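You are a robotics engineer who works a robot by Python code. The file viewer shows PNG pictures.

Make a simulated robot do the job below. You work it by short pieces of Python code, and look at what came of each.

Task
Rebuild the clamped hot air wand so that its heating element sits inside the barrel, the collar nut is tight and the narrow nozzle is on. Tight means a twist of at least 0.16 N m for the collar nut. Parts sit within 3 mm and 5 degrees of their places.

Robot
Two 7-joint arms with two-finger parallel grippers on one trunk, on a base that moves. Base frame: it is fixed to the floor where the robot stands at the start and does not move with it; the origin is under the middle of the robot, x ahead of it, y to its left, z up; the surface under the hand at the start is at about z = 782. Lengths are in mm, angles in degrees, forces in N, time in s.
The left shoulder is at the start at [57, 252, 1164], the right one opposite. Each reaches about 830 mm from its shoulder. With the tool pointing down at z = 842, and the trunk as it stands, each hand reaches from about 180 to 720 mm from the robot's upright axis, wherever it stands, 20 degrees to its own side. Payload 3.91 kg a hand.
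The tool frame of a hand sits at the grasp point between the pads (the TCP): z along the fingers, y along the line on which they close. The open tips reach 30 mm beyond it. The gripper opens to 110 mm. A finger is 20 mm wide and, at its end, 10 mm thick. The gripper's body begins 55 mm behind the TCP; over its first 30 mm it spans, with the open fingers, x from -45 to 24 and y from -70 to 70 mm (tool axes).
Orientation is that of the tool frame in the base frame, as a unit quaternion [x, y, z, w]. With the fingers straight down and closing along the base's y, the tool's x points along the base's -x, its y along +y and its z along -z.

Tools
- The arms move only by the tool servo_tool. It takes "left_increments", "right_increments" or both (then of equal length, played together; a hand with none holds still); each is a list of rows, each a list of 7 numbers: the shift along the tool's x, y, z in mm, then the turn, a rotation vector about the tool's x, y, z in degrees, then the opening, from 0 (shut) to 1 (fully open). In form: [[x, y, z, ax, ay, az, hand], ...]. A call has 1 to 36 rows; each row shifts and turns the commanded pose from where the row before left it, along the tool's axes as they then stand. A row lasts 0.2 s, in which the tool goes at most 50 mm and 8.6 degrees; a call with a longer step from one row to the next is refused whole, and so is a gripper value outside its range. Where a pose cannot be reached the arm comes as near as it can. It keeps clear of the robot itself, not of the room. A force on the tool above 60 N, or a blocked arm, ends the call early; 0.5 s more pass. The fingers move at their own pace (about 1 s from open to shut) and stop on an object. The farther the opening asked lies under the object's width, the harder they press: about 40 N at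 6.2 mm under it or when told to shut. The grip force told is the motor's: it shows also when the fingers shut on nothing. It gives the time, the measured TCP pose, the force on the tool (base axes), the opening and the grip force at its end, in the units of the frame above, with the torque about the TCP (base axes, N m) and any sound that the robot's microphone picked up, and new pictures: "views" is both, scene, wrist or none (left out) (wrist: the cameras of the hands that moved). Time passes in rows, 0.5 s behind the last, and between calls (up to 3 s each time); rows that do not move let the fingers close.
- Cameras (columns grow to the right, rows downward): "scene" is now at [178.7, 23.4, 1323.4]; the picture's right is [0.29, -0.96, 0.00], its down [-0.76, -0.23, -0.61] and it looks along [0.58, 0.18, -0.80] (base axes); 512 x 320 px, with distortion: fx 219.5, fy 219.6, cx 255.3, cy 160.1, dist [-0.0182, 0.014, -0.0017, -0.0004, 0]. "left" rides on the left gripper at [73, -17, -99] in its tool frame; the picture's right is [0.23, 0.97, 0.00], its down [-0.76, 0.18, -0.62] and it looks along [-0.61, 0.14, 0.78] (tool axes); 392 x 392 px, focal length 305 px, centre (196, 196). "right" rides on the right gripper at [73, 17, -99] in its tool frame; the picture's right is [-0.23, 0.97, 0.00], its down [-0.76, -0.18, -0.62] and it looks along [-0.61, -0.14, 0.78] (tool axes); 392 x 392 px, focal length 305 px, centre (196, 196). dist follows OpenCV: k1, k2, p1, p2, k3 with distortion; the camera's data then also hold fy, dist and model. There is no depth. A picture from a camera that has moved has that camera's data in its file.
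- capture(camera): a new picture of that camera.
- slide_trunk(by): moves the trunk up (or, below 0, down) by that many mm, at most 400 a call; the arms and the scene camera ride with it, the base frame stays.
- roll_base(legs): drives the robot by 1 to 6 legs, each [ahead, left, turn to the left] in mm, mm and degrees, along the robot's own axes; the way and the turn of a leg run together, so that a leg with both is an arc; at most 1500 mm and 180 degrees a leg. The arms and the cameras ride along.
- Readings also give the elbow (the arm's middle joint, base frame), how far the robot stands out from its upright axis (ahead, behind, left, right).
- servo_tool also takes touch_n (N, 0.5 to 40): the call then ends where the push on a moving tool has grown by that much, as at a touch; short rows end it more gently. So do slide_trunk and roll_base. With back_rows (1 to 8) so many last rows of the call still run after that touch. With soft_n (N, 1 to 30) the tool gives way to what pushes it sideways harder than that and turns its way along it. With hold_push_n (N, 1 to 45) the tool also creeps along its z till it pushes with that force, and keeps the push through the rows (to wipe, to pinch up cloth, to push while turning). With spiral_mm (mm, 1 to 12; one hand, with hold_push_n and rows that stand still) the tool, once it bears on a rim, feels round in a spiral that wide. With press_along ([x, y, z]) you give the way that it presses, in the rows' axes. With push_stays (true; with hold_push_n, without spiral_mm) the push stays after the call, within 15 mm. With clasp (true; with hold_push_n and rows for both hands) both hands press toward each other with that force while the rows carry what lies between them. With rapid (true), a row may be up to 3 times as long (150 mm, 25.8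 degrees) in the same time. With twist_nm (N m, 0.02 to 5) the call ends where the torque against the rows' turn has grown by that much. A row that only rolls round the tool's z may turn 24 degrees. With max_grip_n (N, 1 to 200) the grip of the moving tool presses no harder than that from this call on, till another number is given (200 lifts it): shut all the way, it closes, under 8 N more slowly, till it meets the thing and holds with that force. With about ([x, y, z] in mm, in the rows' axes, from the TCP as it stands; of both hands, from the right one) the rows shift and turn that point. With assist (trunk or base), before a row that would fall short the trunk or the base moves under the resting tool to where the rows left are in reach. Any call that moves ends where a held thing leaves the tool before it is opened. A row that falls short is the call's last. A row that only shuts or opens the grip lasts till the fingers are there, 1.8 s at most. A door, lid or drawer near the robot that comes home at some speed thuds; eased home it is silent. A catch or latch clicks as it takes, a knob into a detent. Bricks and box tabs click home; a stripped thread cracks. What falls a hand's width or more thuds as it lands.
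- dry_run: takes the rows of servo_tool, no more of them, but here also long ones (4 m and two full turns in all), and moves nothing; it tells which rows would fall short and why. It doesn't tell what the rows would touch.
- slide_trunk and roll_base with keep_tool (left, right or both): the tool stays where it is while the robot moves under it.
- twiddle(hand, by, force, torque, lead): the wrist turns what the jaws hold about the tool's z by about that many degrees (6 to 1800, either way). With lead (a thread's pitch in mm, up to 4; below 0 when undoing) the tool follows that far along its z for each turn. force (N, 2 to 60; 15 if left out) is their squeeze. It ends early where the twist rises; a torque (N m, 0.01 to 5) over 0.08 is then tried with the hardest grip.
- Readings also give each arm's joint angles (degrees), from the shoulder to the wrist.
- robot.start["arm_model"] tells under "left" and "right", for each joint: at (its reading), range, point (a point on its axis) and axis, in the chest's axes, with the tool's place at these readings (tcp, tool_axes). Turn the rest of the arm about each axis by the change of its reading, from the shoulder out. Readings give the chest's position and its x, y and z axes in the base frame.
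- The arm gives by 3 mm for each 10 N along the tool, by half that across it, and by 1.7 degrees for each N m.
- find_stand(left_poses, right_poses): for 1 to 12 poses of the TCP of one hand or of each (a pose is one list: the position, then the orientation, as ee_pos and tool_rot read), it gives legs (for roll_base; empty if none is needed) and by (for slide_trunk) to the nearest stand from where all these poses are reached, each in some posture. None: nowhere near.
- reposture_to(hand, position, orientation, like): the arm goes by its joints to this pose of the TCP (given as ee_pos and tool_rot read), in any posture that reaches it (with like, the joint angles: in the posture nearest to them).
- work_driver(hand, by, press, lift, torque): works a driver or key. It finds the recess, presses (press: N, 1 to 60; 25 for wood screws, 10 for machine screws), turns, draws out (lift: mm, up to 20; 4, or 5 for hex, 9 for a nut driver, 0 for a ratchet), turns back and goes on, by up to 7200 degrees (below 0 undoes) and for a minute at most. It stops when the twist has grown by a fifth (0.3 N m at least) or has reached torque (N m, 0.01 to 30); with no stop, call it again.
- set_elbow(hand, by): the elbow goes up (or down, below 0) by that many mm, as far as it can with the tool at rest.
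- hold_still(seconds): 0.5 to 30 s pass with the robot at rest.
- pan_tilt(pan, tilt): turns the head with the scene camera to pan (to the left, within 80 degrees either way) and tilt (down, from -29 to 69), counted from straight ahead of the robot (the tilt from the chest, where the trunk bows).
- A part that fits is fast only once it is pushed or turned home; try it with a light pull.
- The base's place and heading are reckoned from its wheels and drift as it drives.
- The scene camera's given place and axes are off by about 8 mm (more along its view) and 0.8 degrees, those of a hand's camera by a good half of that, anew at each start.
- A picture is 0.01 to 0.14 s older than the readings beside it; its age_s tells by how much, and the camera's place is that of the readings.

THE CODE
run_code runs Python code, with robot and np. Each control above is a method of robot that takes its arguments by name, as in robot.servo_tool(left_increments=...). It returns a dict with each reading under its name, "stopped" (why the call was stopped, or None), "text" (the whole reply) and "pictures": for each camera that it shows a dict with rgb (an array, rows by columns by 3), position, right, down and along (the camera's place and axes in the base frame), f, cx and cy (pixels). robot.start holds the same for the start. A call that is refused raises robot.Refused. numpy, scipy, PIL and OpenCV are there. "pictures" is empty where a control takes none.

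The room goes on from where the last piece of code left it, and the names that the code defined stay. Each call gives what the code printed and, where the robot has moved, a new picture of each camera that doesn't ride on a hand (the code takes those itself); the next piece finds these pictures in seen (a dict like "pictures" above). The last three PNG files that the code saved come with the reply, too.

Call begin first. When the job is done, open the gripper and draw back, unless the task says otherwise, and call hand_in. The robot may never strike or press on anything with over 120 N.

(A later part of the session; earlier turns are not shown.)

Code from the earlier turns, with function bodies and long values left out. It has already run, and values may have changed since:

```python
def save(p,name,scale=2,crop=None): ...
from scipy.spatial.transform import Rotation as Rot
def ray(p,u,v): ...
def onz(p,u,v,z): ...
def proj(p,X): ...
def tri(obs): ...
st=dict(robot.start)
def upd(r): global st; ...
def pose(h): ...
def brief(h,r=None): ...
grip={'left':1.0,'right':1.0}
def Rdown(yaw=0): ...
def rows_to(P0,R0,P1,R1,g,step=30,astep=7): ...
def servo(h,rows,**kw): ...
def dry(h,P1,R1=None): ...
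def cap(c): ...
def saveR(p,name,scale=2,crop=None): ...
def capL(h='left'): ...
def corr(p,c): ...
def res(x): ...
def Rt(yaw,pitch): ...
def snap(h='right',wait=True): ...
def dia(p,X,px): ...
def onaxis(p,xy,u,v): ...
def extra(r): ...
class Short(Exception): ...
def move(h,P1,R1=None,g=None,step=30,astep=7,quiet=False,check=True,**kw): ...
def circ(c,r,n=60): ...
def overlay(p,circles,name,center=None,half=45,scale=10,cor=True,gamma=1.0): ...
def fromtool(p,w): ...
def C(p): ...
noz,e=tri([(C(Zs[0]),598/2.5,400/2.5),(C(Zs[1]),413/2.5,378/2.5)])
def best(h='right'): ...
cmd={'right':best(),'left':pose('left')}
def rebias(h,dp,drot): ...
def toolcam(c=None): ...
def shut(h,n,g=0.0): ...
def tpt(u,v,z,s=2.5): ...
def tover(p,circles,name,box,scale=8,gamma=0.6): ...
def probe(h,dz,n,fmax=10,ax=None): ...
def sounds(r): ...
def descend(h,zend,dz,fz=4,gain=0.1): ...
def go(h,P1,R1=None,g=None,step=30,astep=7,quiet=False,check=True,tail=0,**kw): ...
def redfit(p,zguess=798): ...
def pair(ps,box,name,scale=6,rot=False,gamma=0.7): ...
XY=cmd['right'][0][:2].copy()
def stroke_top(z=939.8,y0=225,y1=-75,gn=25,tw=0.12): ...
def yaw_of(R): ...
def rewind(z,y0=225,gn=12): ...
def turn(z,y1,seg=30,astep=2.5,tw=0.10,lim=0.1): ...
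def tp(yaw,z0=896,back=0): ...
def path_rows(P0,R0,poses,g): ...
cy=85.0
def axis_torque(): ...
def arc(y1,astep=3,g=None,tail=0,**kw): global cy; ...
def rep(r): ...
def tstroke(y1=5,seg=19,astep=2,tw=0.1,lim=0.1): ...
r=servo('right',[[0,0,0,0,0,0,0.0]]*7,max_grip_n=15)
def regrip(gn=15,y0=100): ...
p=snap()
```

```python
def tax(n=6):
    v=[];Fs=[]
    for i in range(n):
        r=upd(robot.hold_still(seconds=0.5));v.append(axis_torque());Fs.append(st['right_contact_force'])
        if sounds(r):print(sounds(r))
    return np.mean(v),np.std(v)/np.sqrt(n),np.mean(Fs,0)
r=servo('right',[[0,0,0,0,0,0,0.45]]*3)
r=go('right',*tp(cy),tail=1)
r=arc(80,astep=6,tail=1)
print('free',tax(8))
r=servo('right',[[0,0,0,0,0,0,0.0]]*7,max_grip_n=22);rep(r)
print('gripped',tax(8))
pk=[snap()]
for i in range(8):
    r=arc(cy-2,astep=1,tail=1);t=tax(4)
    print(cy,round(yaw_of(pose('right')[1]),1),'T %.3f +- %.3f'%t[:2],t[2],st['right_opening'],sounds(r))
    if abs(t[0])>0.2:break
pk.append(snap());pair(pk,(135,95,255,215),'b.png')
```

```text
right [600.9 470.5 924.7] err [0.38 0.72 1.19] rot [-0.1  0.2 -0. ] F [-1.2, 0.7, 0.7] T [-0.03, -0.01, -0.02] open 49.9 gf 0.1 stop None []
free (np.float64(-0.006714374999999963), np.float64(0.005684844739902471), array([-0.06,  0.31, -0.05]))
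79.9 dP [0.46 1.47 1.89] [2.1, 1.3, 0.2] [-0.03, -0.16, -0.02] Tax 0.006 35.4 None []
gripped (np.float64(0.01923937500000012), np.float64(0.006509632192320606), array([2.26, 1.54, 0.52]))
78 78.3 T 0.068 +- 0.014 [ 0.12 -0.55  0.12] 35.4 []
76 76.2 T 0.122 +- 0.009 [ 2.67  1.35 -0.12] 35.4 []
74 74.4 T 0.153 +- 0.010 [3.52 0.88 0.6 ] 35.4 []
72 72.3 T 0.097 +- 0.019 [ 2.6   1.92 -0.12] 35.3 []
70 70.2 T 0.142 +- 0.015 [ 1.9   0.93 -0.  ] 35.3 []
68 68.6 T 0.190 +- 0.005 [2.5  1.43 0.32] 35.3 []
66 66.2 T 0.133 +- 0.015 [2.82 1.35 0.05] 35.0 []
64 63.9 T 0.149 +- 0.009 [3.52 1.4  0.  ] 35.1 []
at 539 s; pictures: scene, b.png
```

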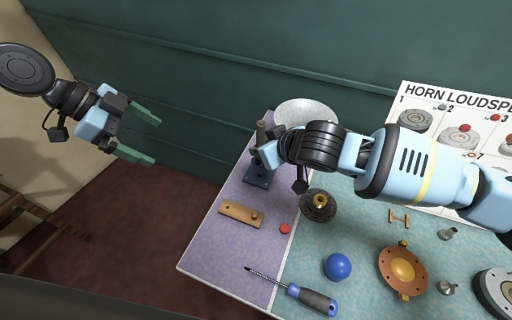

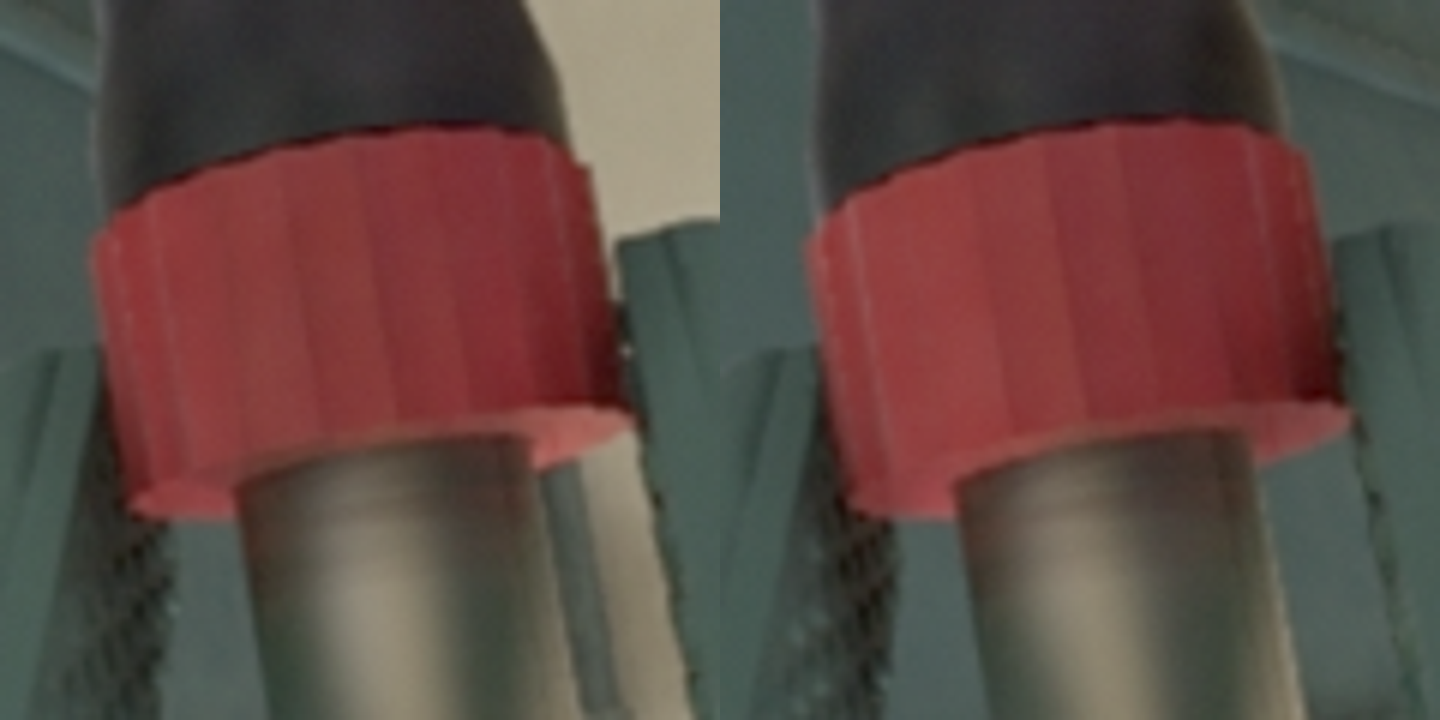

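```python
r=servo('right',[[0,0,0,0,0,0,0.0]]*5,max_grip_n=38);rep(r)
pk=[snap()]
for i in range(14):
    r=arc(cy-2,astep=1,tail=0);t0=axis_torque();t=tax(4)
    print(cy,round(yaw_of(pose('right')[1]),1),'first %.3f'%t0,'T %.3f +- %.3f'%t[:2],t[2],st['right_opening'],st['right_gripper_force'],sounds(r))
    if abs(t[0])>0.24:break
pk.append(snap());pair(pk,(135,95,255,215),'b.png')
```

```text
63.7 dP [0.69 1.82 0.39] [2.9, 0.5, -0.4] [0.05, 0.04, 0.0] Tax 0.032 34.6 None []
62 61.9 first 0.172 T 0.108 +- 0.017 [2.92 0.75 0.4 ] 34.4 38.3 []
60 60.0 first 0.221 T 0.169 +- 0.011 [2.95 0.85 0.7 ] 34.3 37.2 []
58 57.6 first 0.234 T 0.173 +- 0.026 [3.8  0.85 0.23] 34.3 37.4 []
56 55.4 first 0.290 T 0.086 +- 0.036 [3.3 1.  0.3] 34.3 38.2 []
54 53.7 first 0.318 T 0.166 +- 0.045 [3.75 0.88 1.1 ] 34.3 37.6 []
52 51.4 first 0.279 T 0.260 +- 0.010 [3.62 1.35 0.6 ] 34.3 37.1 []
at 558 s; pictures: scene, b.png
```

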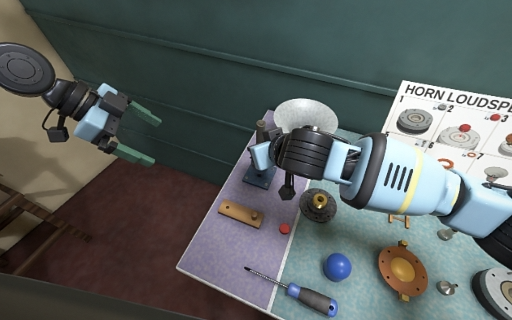

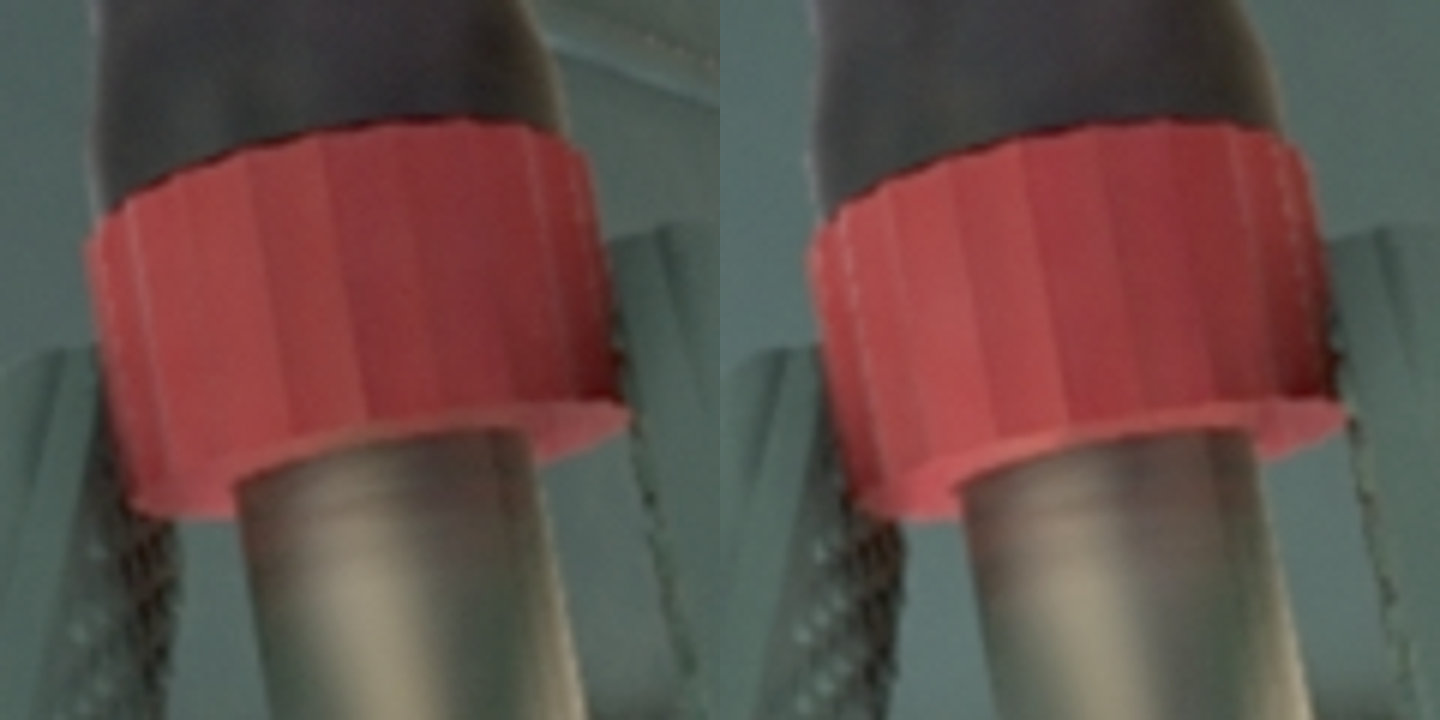

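```python
r=servo('right',[[0,0,0,0,0,0,0.5]]*3);rep(r)
pn=snap()
r=go('right',*tp(cy,back=90),step=12)
p=snap();save(p,'a.png',2.5)
r=go('right',[540,340,1000],Rdown(50),step=15)
r=go('right',[535,230,990],Rdown(50))
r=go('right',[545,50,930],Rdown(60))
r=go('right',[noz[0],noz[1],890],Rdown(90),g=0.42);print(st['right_joint angles'])
p=snap();save(p,'b.png',2.5)
tover(p,[([0,0,890-821],2.8),([0,0,890-795],13.2),([0,0,890-782],13.2)],'o.png',(155,65,245,155),10)
```

```text
51.3 dP [1.56 1.1  0.79] [0.1, -0.1, -0.4] [0.0, 0.0, 0.0] Tax 0.002 55.1 None []
right [549.8 389.2 924.2] err [-1.03 -0.28  0.69] rot [0.  0.3 0.2] F [0.1, 0.6, 0.0] T [-0.01, -0.03, -0.01] open 55.1 gf 0.1 stop None []
right [ 540.2  341.7 1001.5] err [0.2 1.7 1.5] rot [0.1 0.3 0.2] F [-0.6, 0.8, -0.4] T [0.02, -0.01, -0.01] open 55.1 gf 0.0 stop None []
right [534.9 230.9 990.9] err [-0.1  0.9  0.9] rot [0.3 0.2 0.2] F [0.7, -1.0, 0.6] T [0.0, -0.02, 0.01] open 55.1 gf 0.1 stop None []
right [545.9  51.  930.3] err [0.9 1.  0.3] rot [ 0.1  0.1 -0.1] F [0.6, -0.7, 0.0] T [0.04, 0.01, 0.0] open 55.1 gf 0.0 stop None []
right [530.9  -9.2 889.6] err [-0.4   0.81 -0.4 ] rot [0.2 0.2 0.2] F [-0.2, -0.8, -0.5] T [-0.01, 0.01, -0.01] open 46.2 gf 0.1 stop None []
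[85.2, 83.4, -78.2, 131.5, 76.7, -79.8, -25.6]
at 569 s; pictures: scene, a.png, b.png, o.png
```

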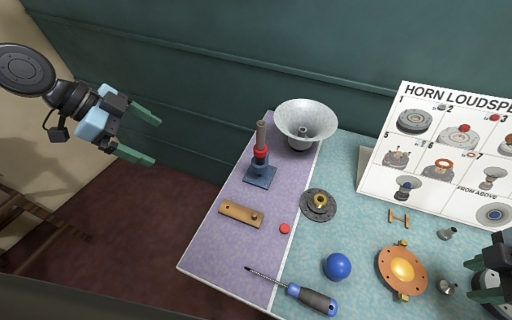

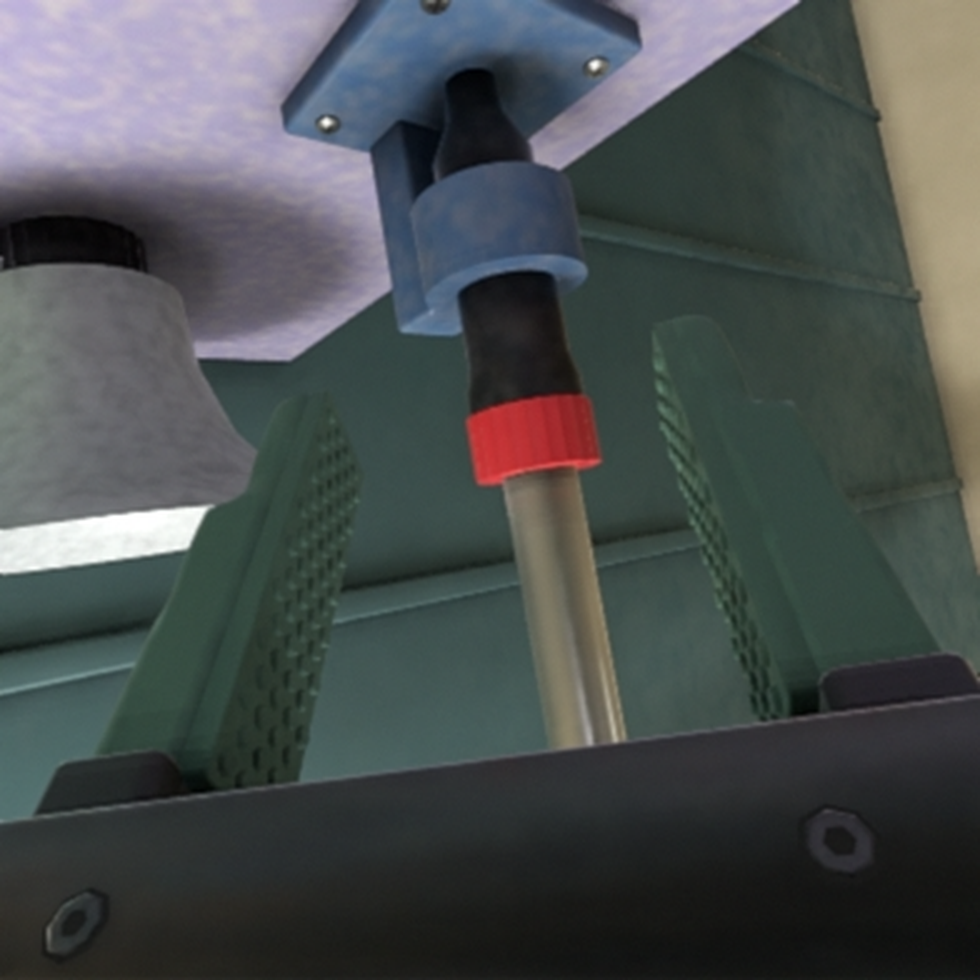

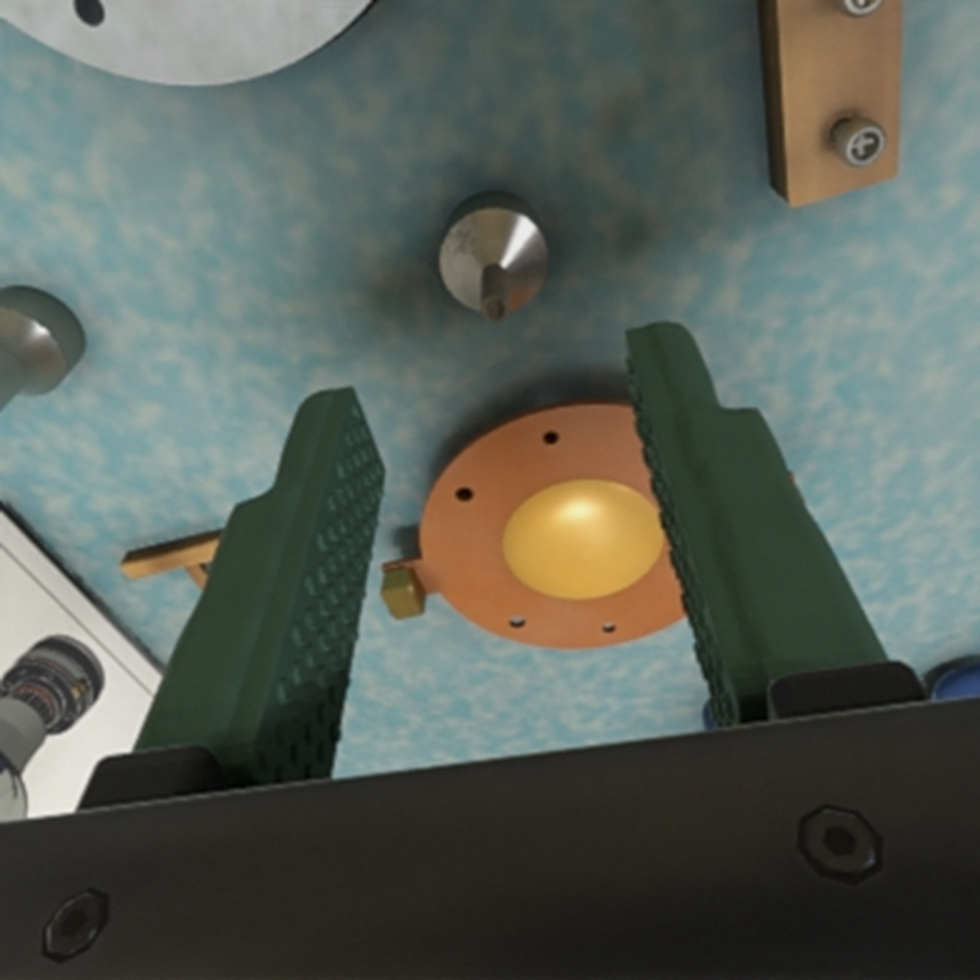

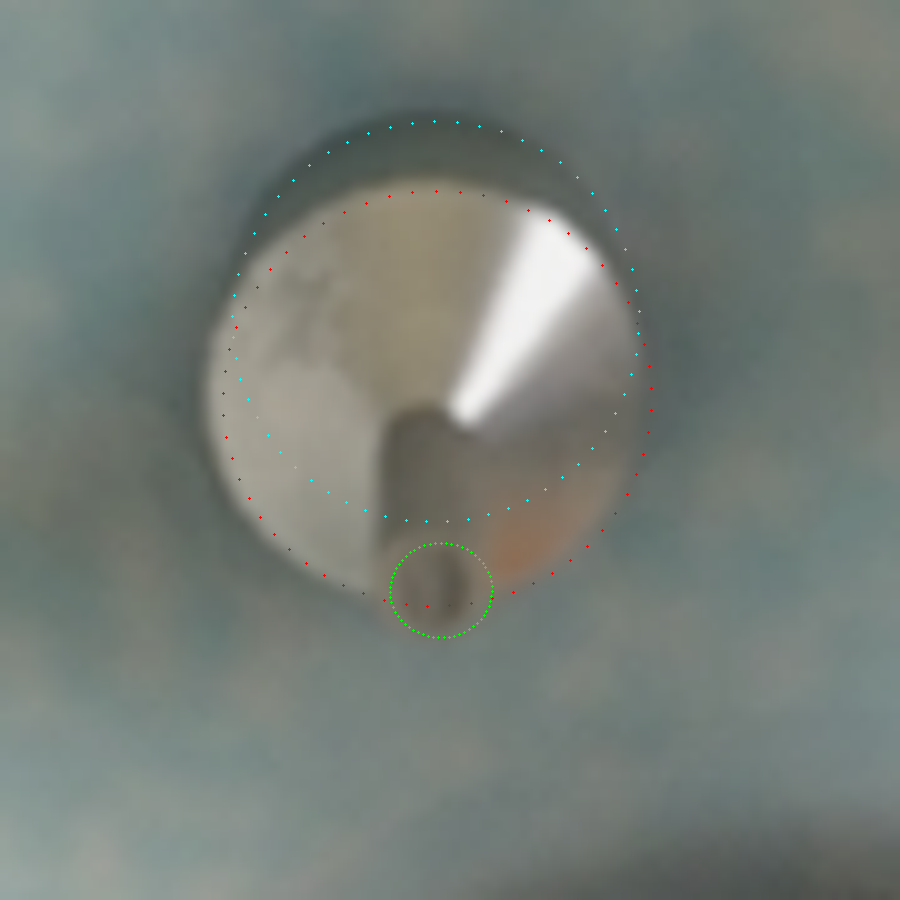

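```python
Pz=cmd['right'][0]+cmd['right'][1].apply([0.6,-0.4,0])
r=go('right',[Pz[0],Pz[1],855],step=10)
p=snap();tover(p,[([0,0,855-821],2.8),([0,0,855-795],13.2),([0,0,855-782],13.2)],'o.png',(155,85,245,185),9)
```

```text
right [530.6  -9.8 855.7] err [-1.1   0.81  0.7 ] rot [0.1 0.2 0.1] F [0.1, -0.4, 0.1] T [0.0, 0.0, -0.02] open 46.2 gf 0.1 stop None []
at 571 s; pictures: scene, o.png
```

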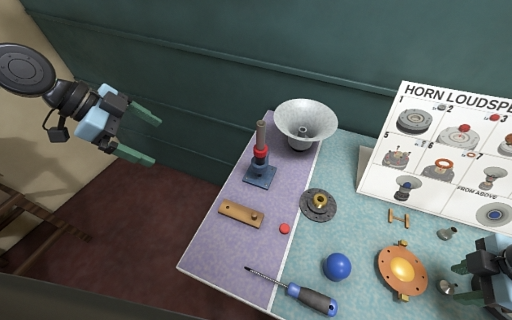

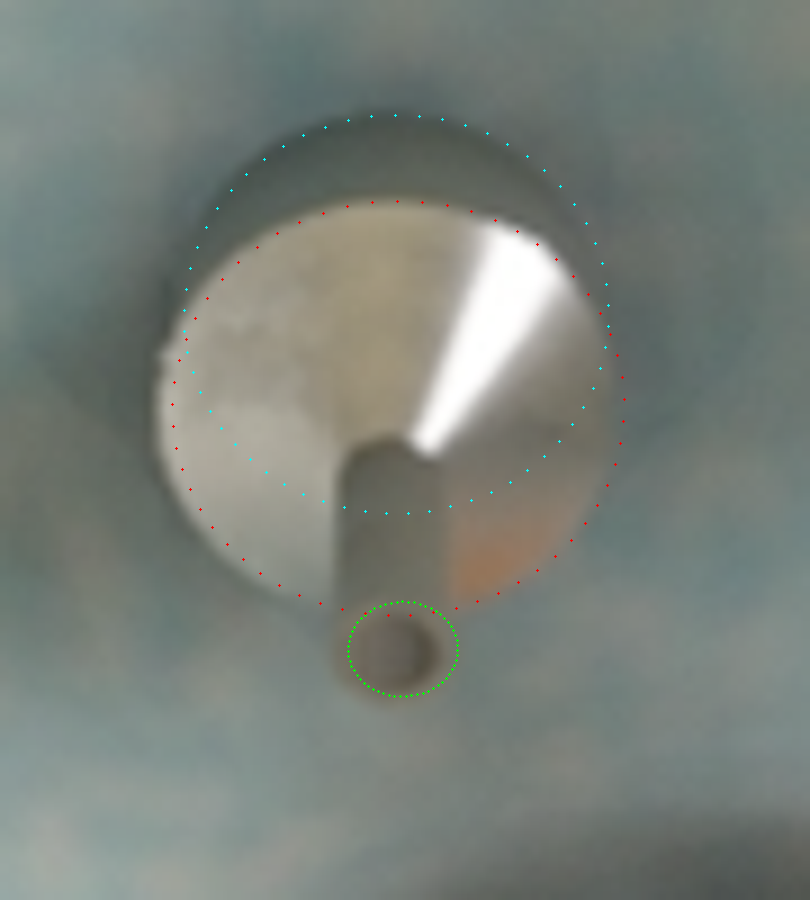

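```python
Pz=Pz+cmd['right'][1].apply([0.1,-0.4,0])
r=go('right',[Pz[0],Pz[1],814.5],step=6,touch_n=3,tail=1)
p=snap();save(p,'a.png',2.5)
r=shut('right',35)
r=go('right',[Pz[0],Pz[1],870],step=10,tail=2)
p=snap();Pzh=p
tover(p,[([0,0,814.5-821],2.8),([0,0,814.5-795],13.2),([0,0,814.5-782],13.2)],'o.png',(150,115,250,235),8)
```

```text
right [531.7  -8.9 814.6] err [-0.4   1.81  0.1 ] rot [0.1 0.2 0.1] F [-0.2, 0.2, -0.8] T [0.0, -0.02, -0.01] open 46.2 gf 0.1 stop None []
right pos [531.7  -9.2 814.5] zax [-0.  0. -1.] yax [-1. -0.  0.] F [0.5, 1.1, -0.4] T [0.0, 0.03, 0.04] open 25.0 gf 31.2 stopped None
   | right joints allow a turn about the tool's z of: [190.0, -150.0]
right [532.4  -9.3 870.1] err [0.3  1.41 0.1 ] rot [0.1 0.2 0. ] F [0.4, 0.4, -0.2] T [-0.01, 0.0, 0.03] open 25.0 gf 31.5 stop None []
at 577 s; pictures: scene, a.png, o.png
```

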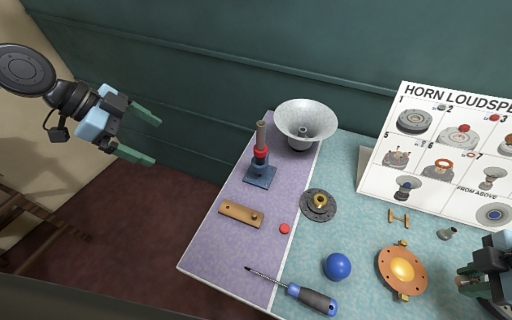

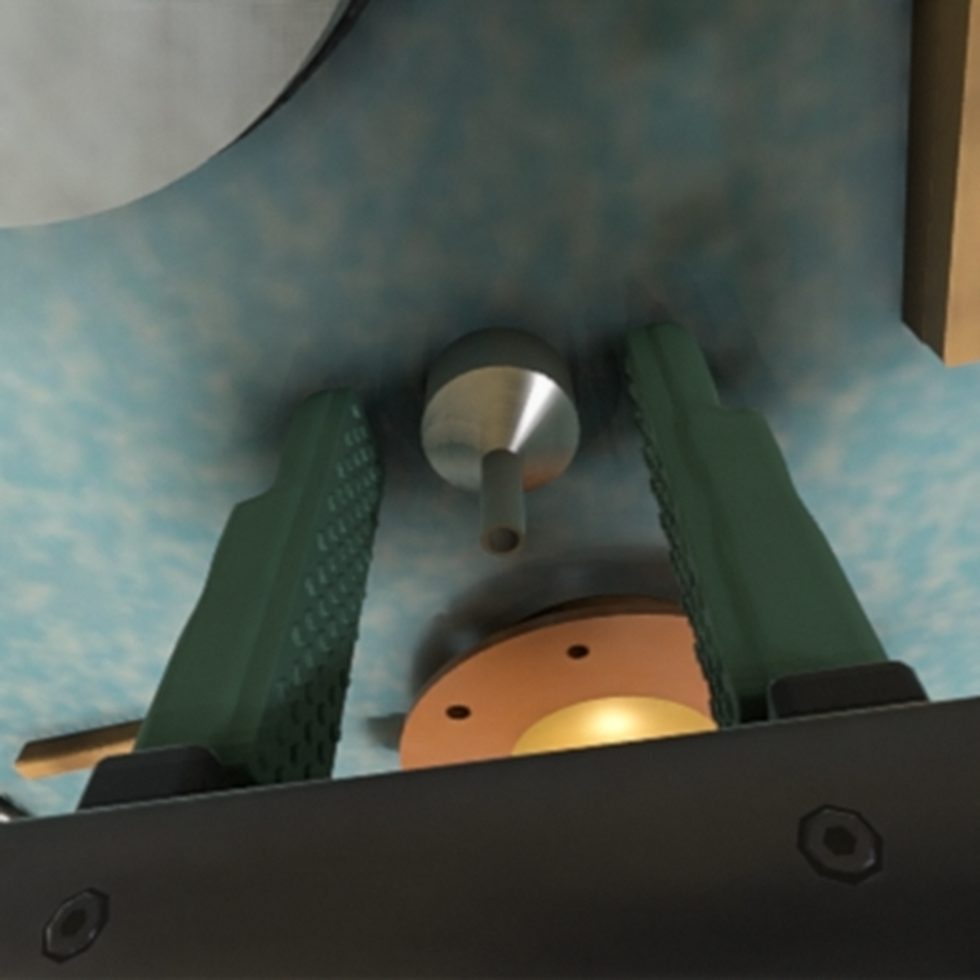

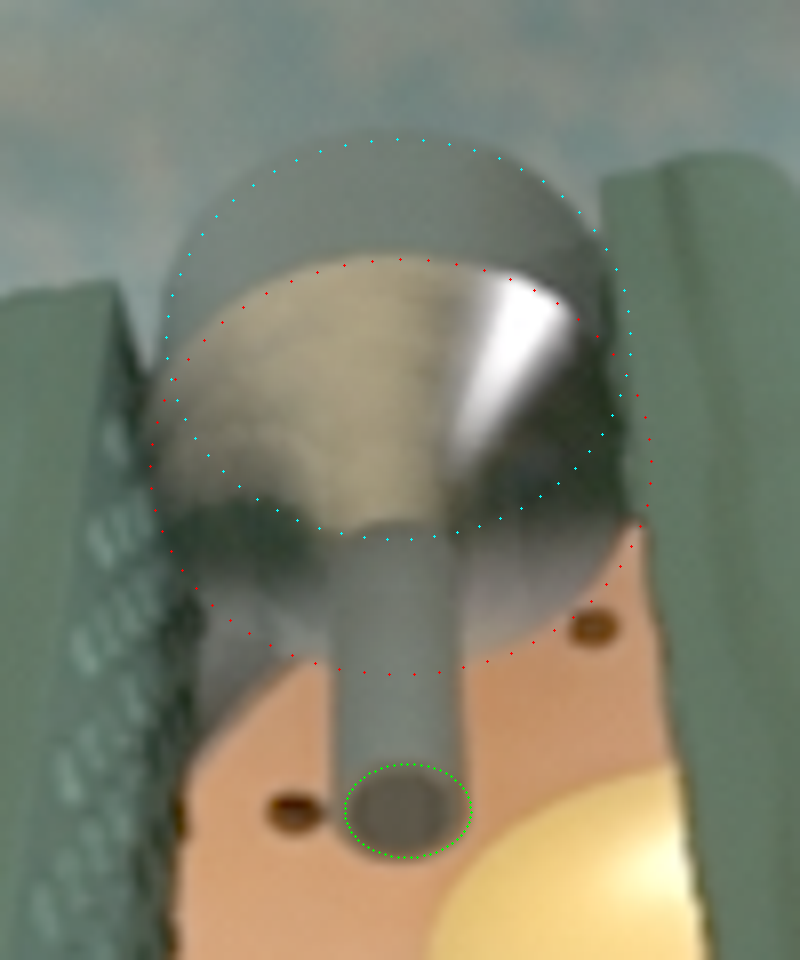

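```python
r=go('right',[545,50,940],Rdown(75))
r=go('right',[535,230,1020])
r=go('right',[575,370,1060])
r=go('right',[*XY,1055],step=20)
r=go('left',[505,545,1015],Rt(-42,38),step=20)
r=go('right',[*XY,1031],step=5,touch_n=3,tail=1)
p=snap();save(p,'a.png',8,(145,85,255,205))
pl=snap('left');saveR(pl,'b.png',10,(150,150,240,240))
```

```text
right [543.4  50.5 939.4] err [-1.6  0.5 -0.6] rot [ 0.   0.2 -0.1] F [-0.1, 0.5, -0.1] T [0.01, 0.0, 0.0] open 25.0 gf 31.6 stop None []
right [ 536.4  230.3 1019.2] err [ 1.4  0.3 -0.8] rot [-0.2  0.  -0.1] F [0.7, 0.2, -0.1] T [-0.01, 0.04, 0.02] open 25.0 gf 31.0 stop None []
right [ 575.9  370.8 1060.9] err [0.9 0.8 0.9] rot [ 0.   0.  -0.1] F [0.1, 0.0, -0.5] T [0.01, -0.02, -0.01] open 25.0 gf 31.1 stop None []
right [ 616.6  474.6 1056.6] err [0.75 1.9  1.6 ] rot [-0.2  0.  -0.1] F [-0.2, 0.7, -0.7] T [-0.02, -0.01, 0.01] open 25.0 gf 31.6 stop None []
left [ 506.   543.5 1016.6] err [ 1.  -1.5  1.6] rot [-0.   0.3 -0.1] F [-0.1, 0.4, -1.0] T [0.0, 0.03, -0.03] open 110.2 gf 0.0 stop None []
right [ 615.7  474.8 1031.2] err [-0.15  2.1   0.2 ] rot [ 0.   0.  -0.1] F [-0.5, 0.1, -0.9] T [-0.01, -0.01, -0.02] open 25.0 gf 31.8 stop None []
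at 588 s; pictures: scene, a.png, b.png
```

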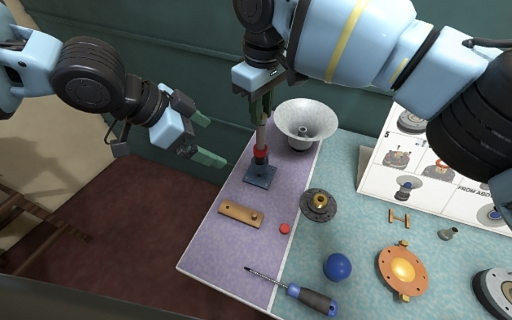

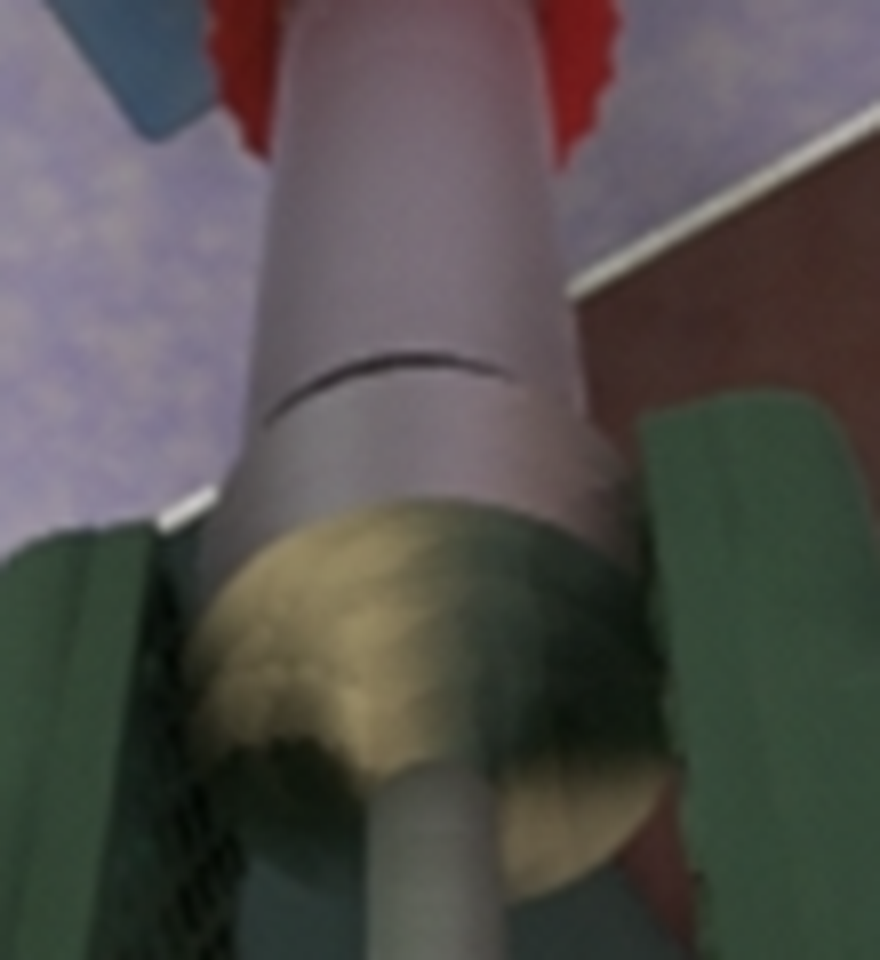

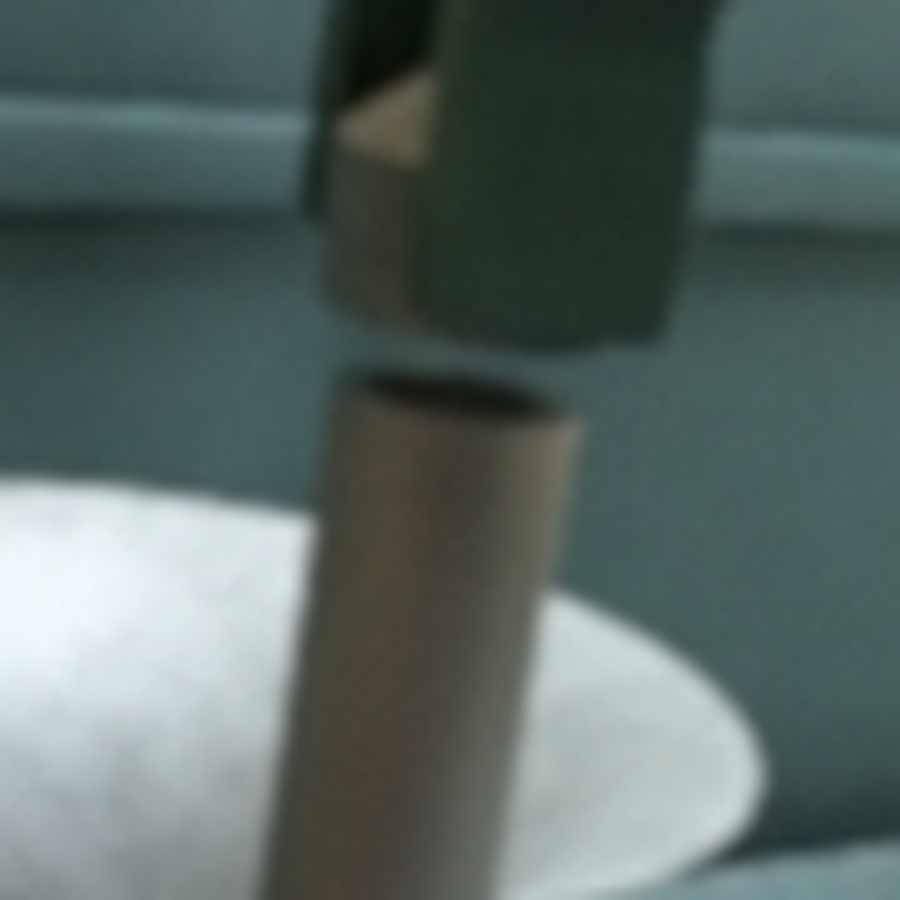

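```python
r=go('right',cmd['right'][0]+[0.77,-0.45,-3],tail=1)
p=snap();save(p,'a.png',8,(145,85,255,205))
ok=descend('right',1008,1.0,fz=7)
p=snap();save(p,'c.png',8,(145,85,255,205))
pl=snap('left');saveR(pl,'b.png',10,(150,150,240,240))
```

```text
right [ 616.1  473.3 1028.2] err [-0.52  1.05  0.2 ] rot [ 0.   0.2 -0.1] F [0.0, 0.1, -0.6] T [-0.02, 0.0, 0.02] open 25.0 gf 31.3 stop None []
[ 616.62  472.25 1027.  ] [ 616.9  473.9 1027.5] [0.3 0.8 0.4] [-0.02, 0.0, -0.01] []
[ 616.62  472.25 1026.  ] [ 617.2  473.5 1026.3] [-0.4  0.4  0.9] [0.04, 0.0, -0.01] []
[ 616.62  472.25 1025.  ] [ 617.7  473.5 1025.3] [-0.6 -0.4 -0.1] [0.0, 0.01, 0.06] []
[ 616.62  472.25 1024.  ] [ 617.4  473.9 1024.8] [-0.1  0.5  0. ] [-0.02, 0.0, 0.01] []
[ 616.62  472.25 1023.  ] [ 616.2  473.6 1023.3] [-0.4  0.  -0.5] [-0.02, -0.02, -0.02] []
[ 616.62  472.25 1022.  ] [ 617.7  474.2 1021.3] [0.5 0.4 0. ] [-0.03, -0.01, 0.02] []
[ 616.62  472.25 1021.  ] [ 617.1  473.5 1022.2] [0.  0.1 0.3] [0.0, -0.03, 0.01] []
[ 616.62  472.25 1020.  ] [ 616.7  472.4 1020.4] [0.  0.8 2.1] [0.01, -0.01, 0.02] []
[ 616.62  472.25 1019.  ] [ 616.6  472.4 1020.1] [ 0.9 -0.1  3.1] [-0.01, 0.02, -0.01] []
[ 616.62  472.25 1018.  ] [ 617.1  474.1 1021.2] [0.6 0.9 3. ] [0.04, -0.05, 0.04] []
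[ 616.62  472.25 1017.  ] [ 617.1  474.1 1020.7] [ 0.1 -0.1  4. ] [0.0, 0.03, 0.0] []
[ 616.62  472.25 1016.  ] [ 616.6  473.6 1018.7] [ 0.5 -0.2  2.2] [-0.01, -0.07, -0.03] []
[ 616.62  472.25 1015.  ] [ 614.6  473.6 1017.3] [ 1.  -0.8  2.8] [0.0, -0.01, -0.02] []
[ 616.62  472.25 1014.  ] [ 614.6  473.6 1017. ] [-0.1  0.   5.1] [-0.02, -0.02, 0.02] []
[ 616.62  472.25 1013.  ] [ 616.9  474.5 1016.6] [ 0.8 -0.7  5.9] [-0.03, 0.01, -0.07] []
[ 616.62  472.25 1012.  ] [ 616.   473.6 1016. ] [0.4 0.1 7.8] [0.04, -0.04, -0.02] []
at 606 s; pictures: scene, a.png, c.png, b.png
```

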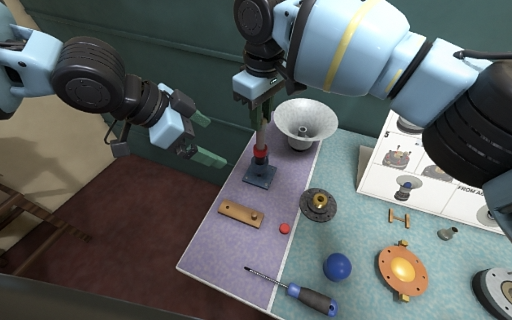

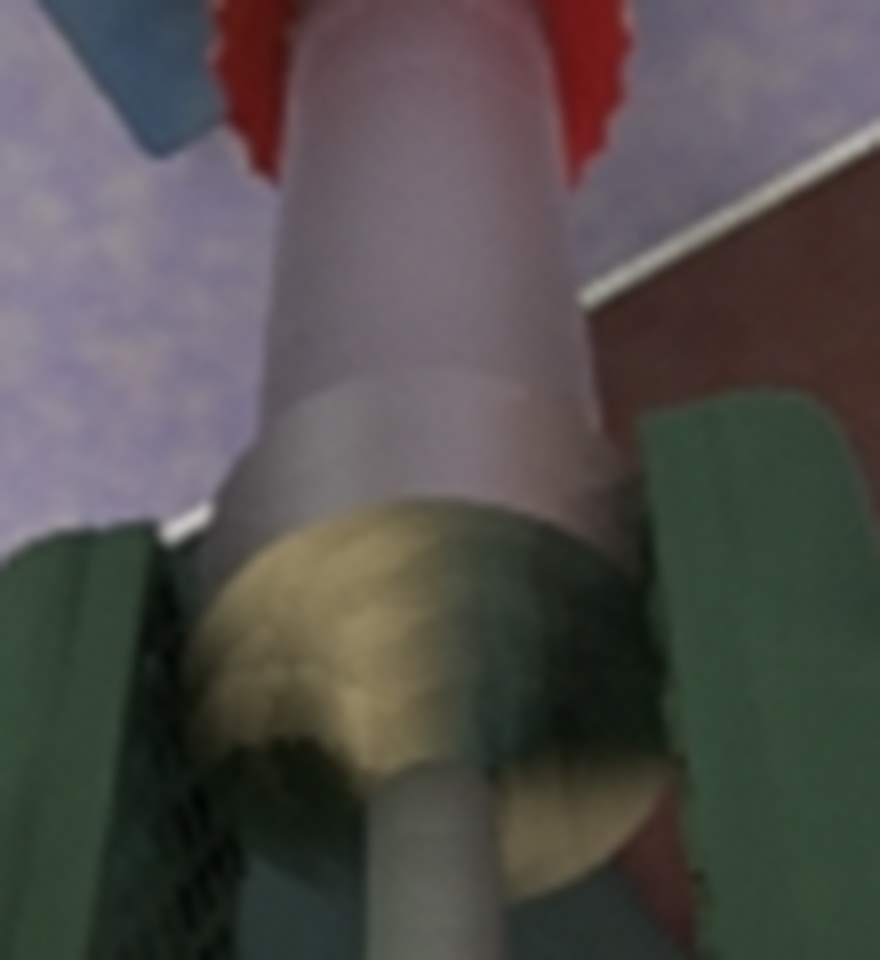

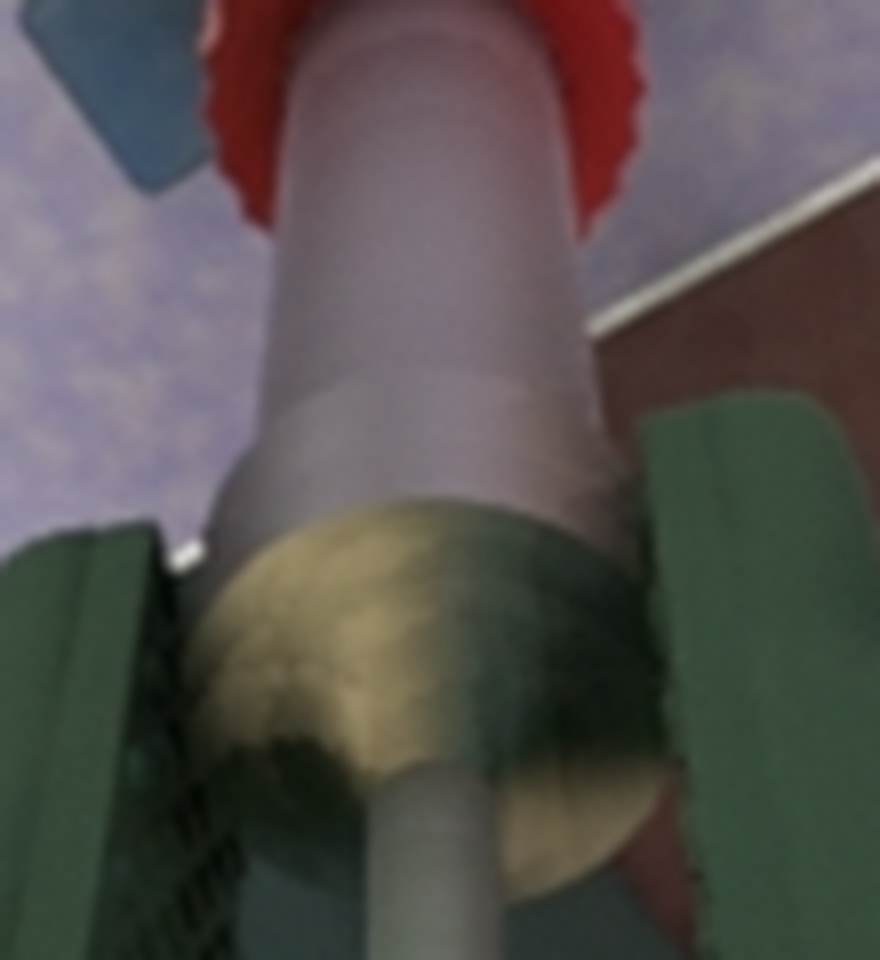

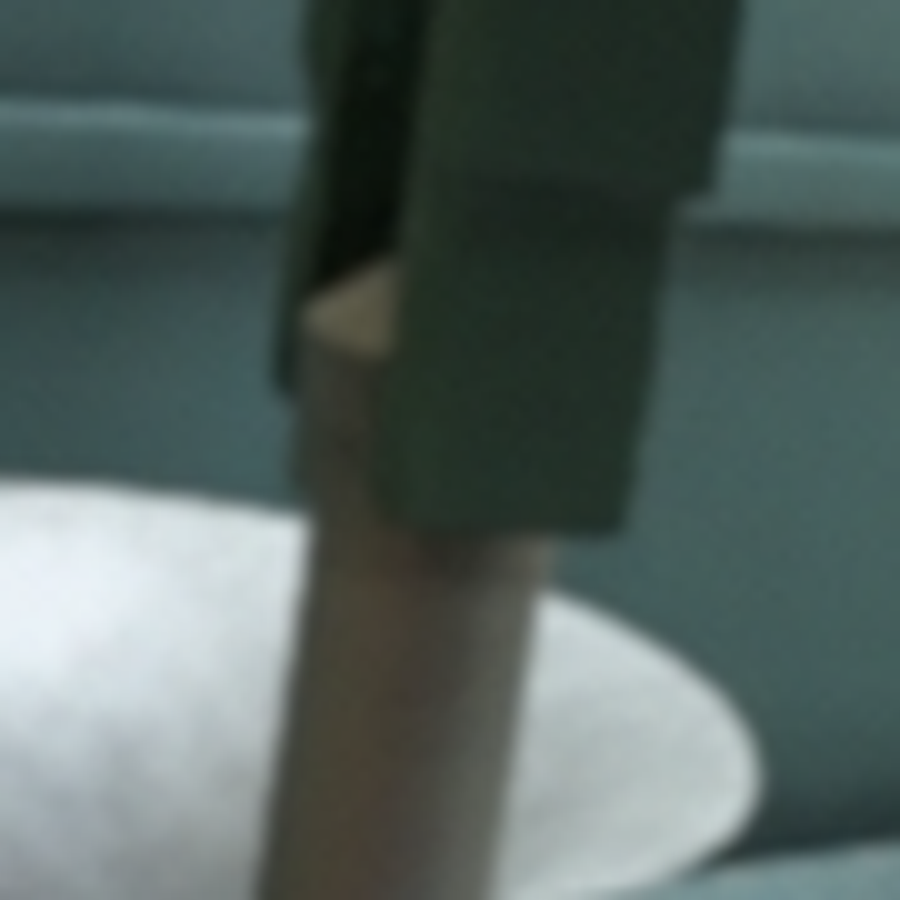

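```python
for i in range(14):
    r=go('right',cmd['right'][0]+[0,0,-1],tail=3,quiet=True)
    F=np.array(st['right_contact_force'])
    print(cmd['right'][0][2],pose('right')[0],F,st['right_opening'],sounds(r))
    if F[2]>24 or r['stopped']:break
p2=snap();pair([p,p2],(145,75,255,225),'c.png')
pl2=snap('left');pair([pl,pl2],(150,150,240,240),'b.png',8,True)
```

```text
1011.0 [ 616.   473.6 1015.9] [-0.6 -1.2  7.2] 25.0 []
1010.0 [ 616.6  473.9 1017. ] [ 0.4 -0.7 10.1] 25.0 []
1009.0 [ 616.6  473.9 1016.8] [ 0.9 -0.9  9.6] 25.0 []
1008.0 [ 614.3  473.2 1013.9] [ 0.9 -0.6 12.1] 25.0 []
1007.0 [ 615.9  474.  1012.6] [ 0.4 -0.8  8.4] 25.0 ['heard: snap']
1006.0 [ 616.8  474.1 1011.3] [ 1.1 -0.6  8.8] 25.0 []
1005.0 [ 616.8  474.1 1010.8] [1.2 0.1 9.7] 25.0 []
1004.0 [ 616.8  474.  1010.8] [ 0.5  0.  12. ] 25.0 []
1003.0 [ 616.4  473.3 1010.5] [ 1.  -0.9 14.5] 25.0 []
1002.0 [ 616.4  473.3 1010.5] [ 0.6 -0.4 16.8] 25.0 []
1001.0 [ 616.4  473.4 1010.4] [ 1.6 -1.3 18.5] 25.0 []
1000.0 [ 616.4  473.4 1010.1] [ 2.  -1.6 18.6] 25.0 []
999.0 [ 616.3  474.9 1009.8] [ 0.7 -1.8 20.7] 25.0 []
998.0 [ 616.3  474.9 1009.3] [ 0.8 -1.9 20.8] 25.0 []
at 620 s; pictures: scene, c.png, b.png
```

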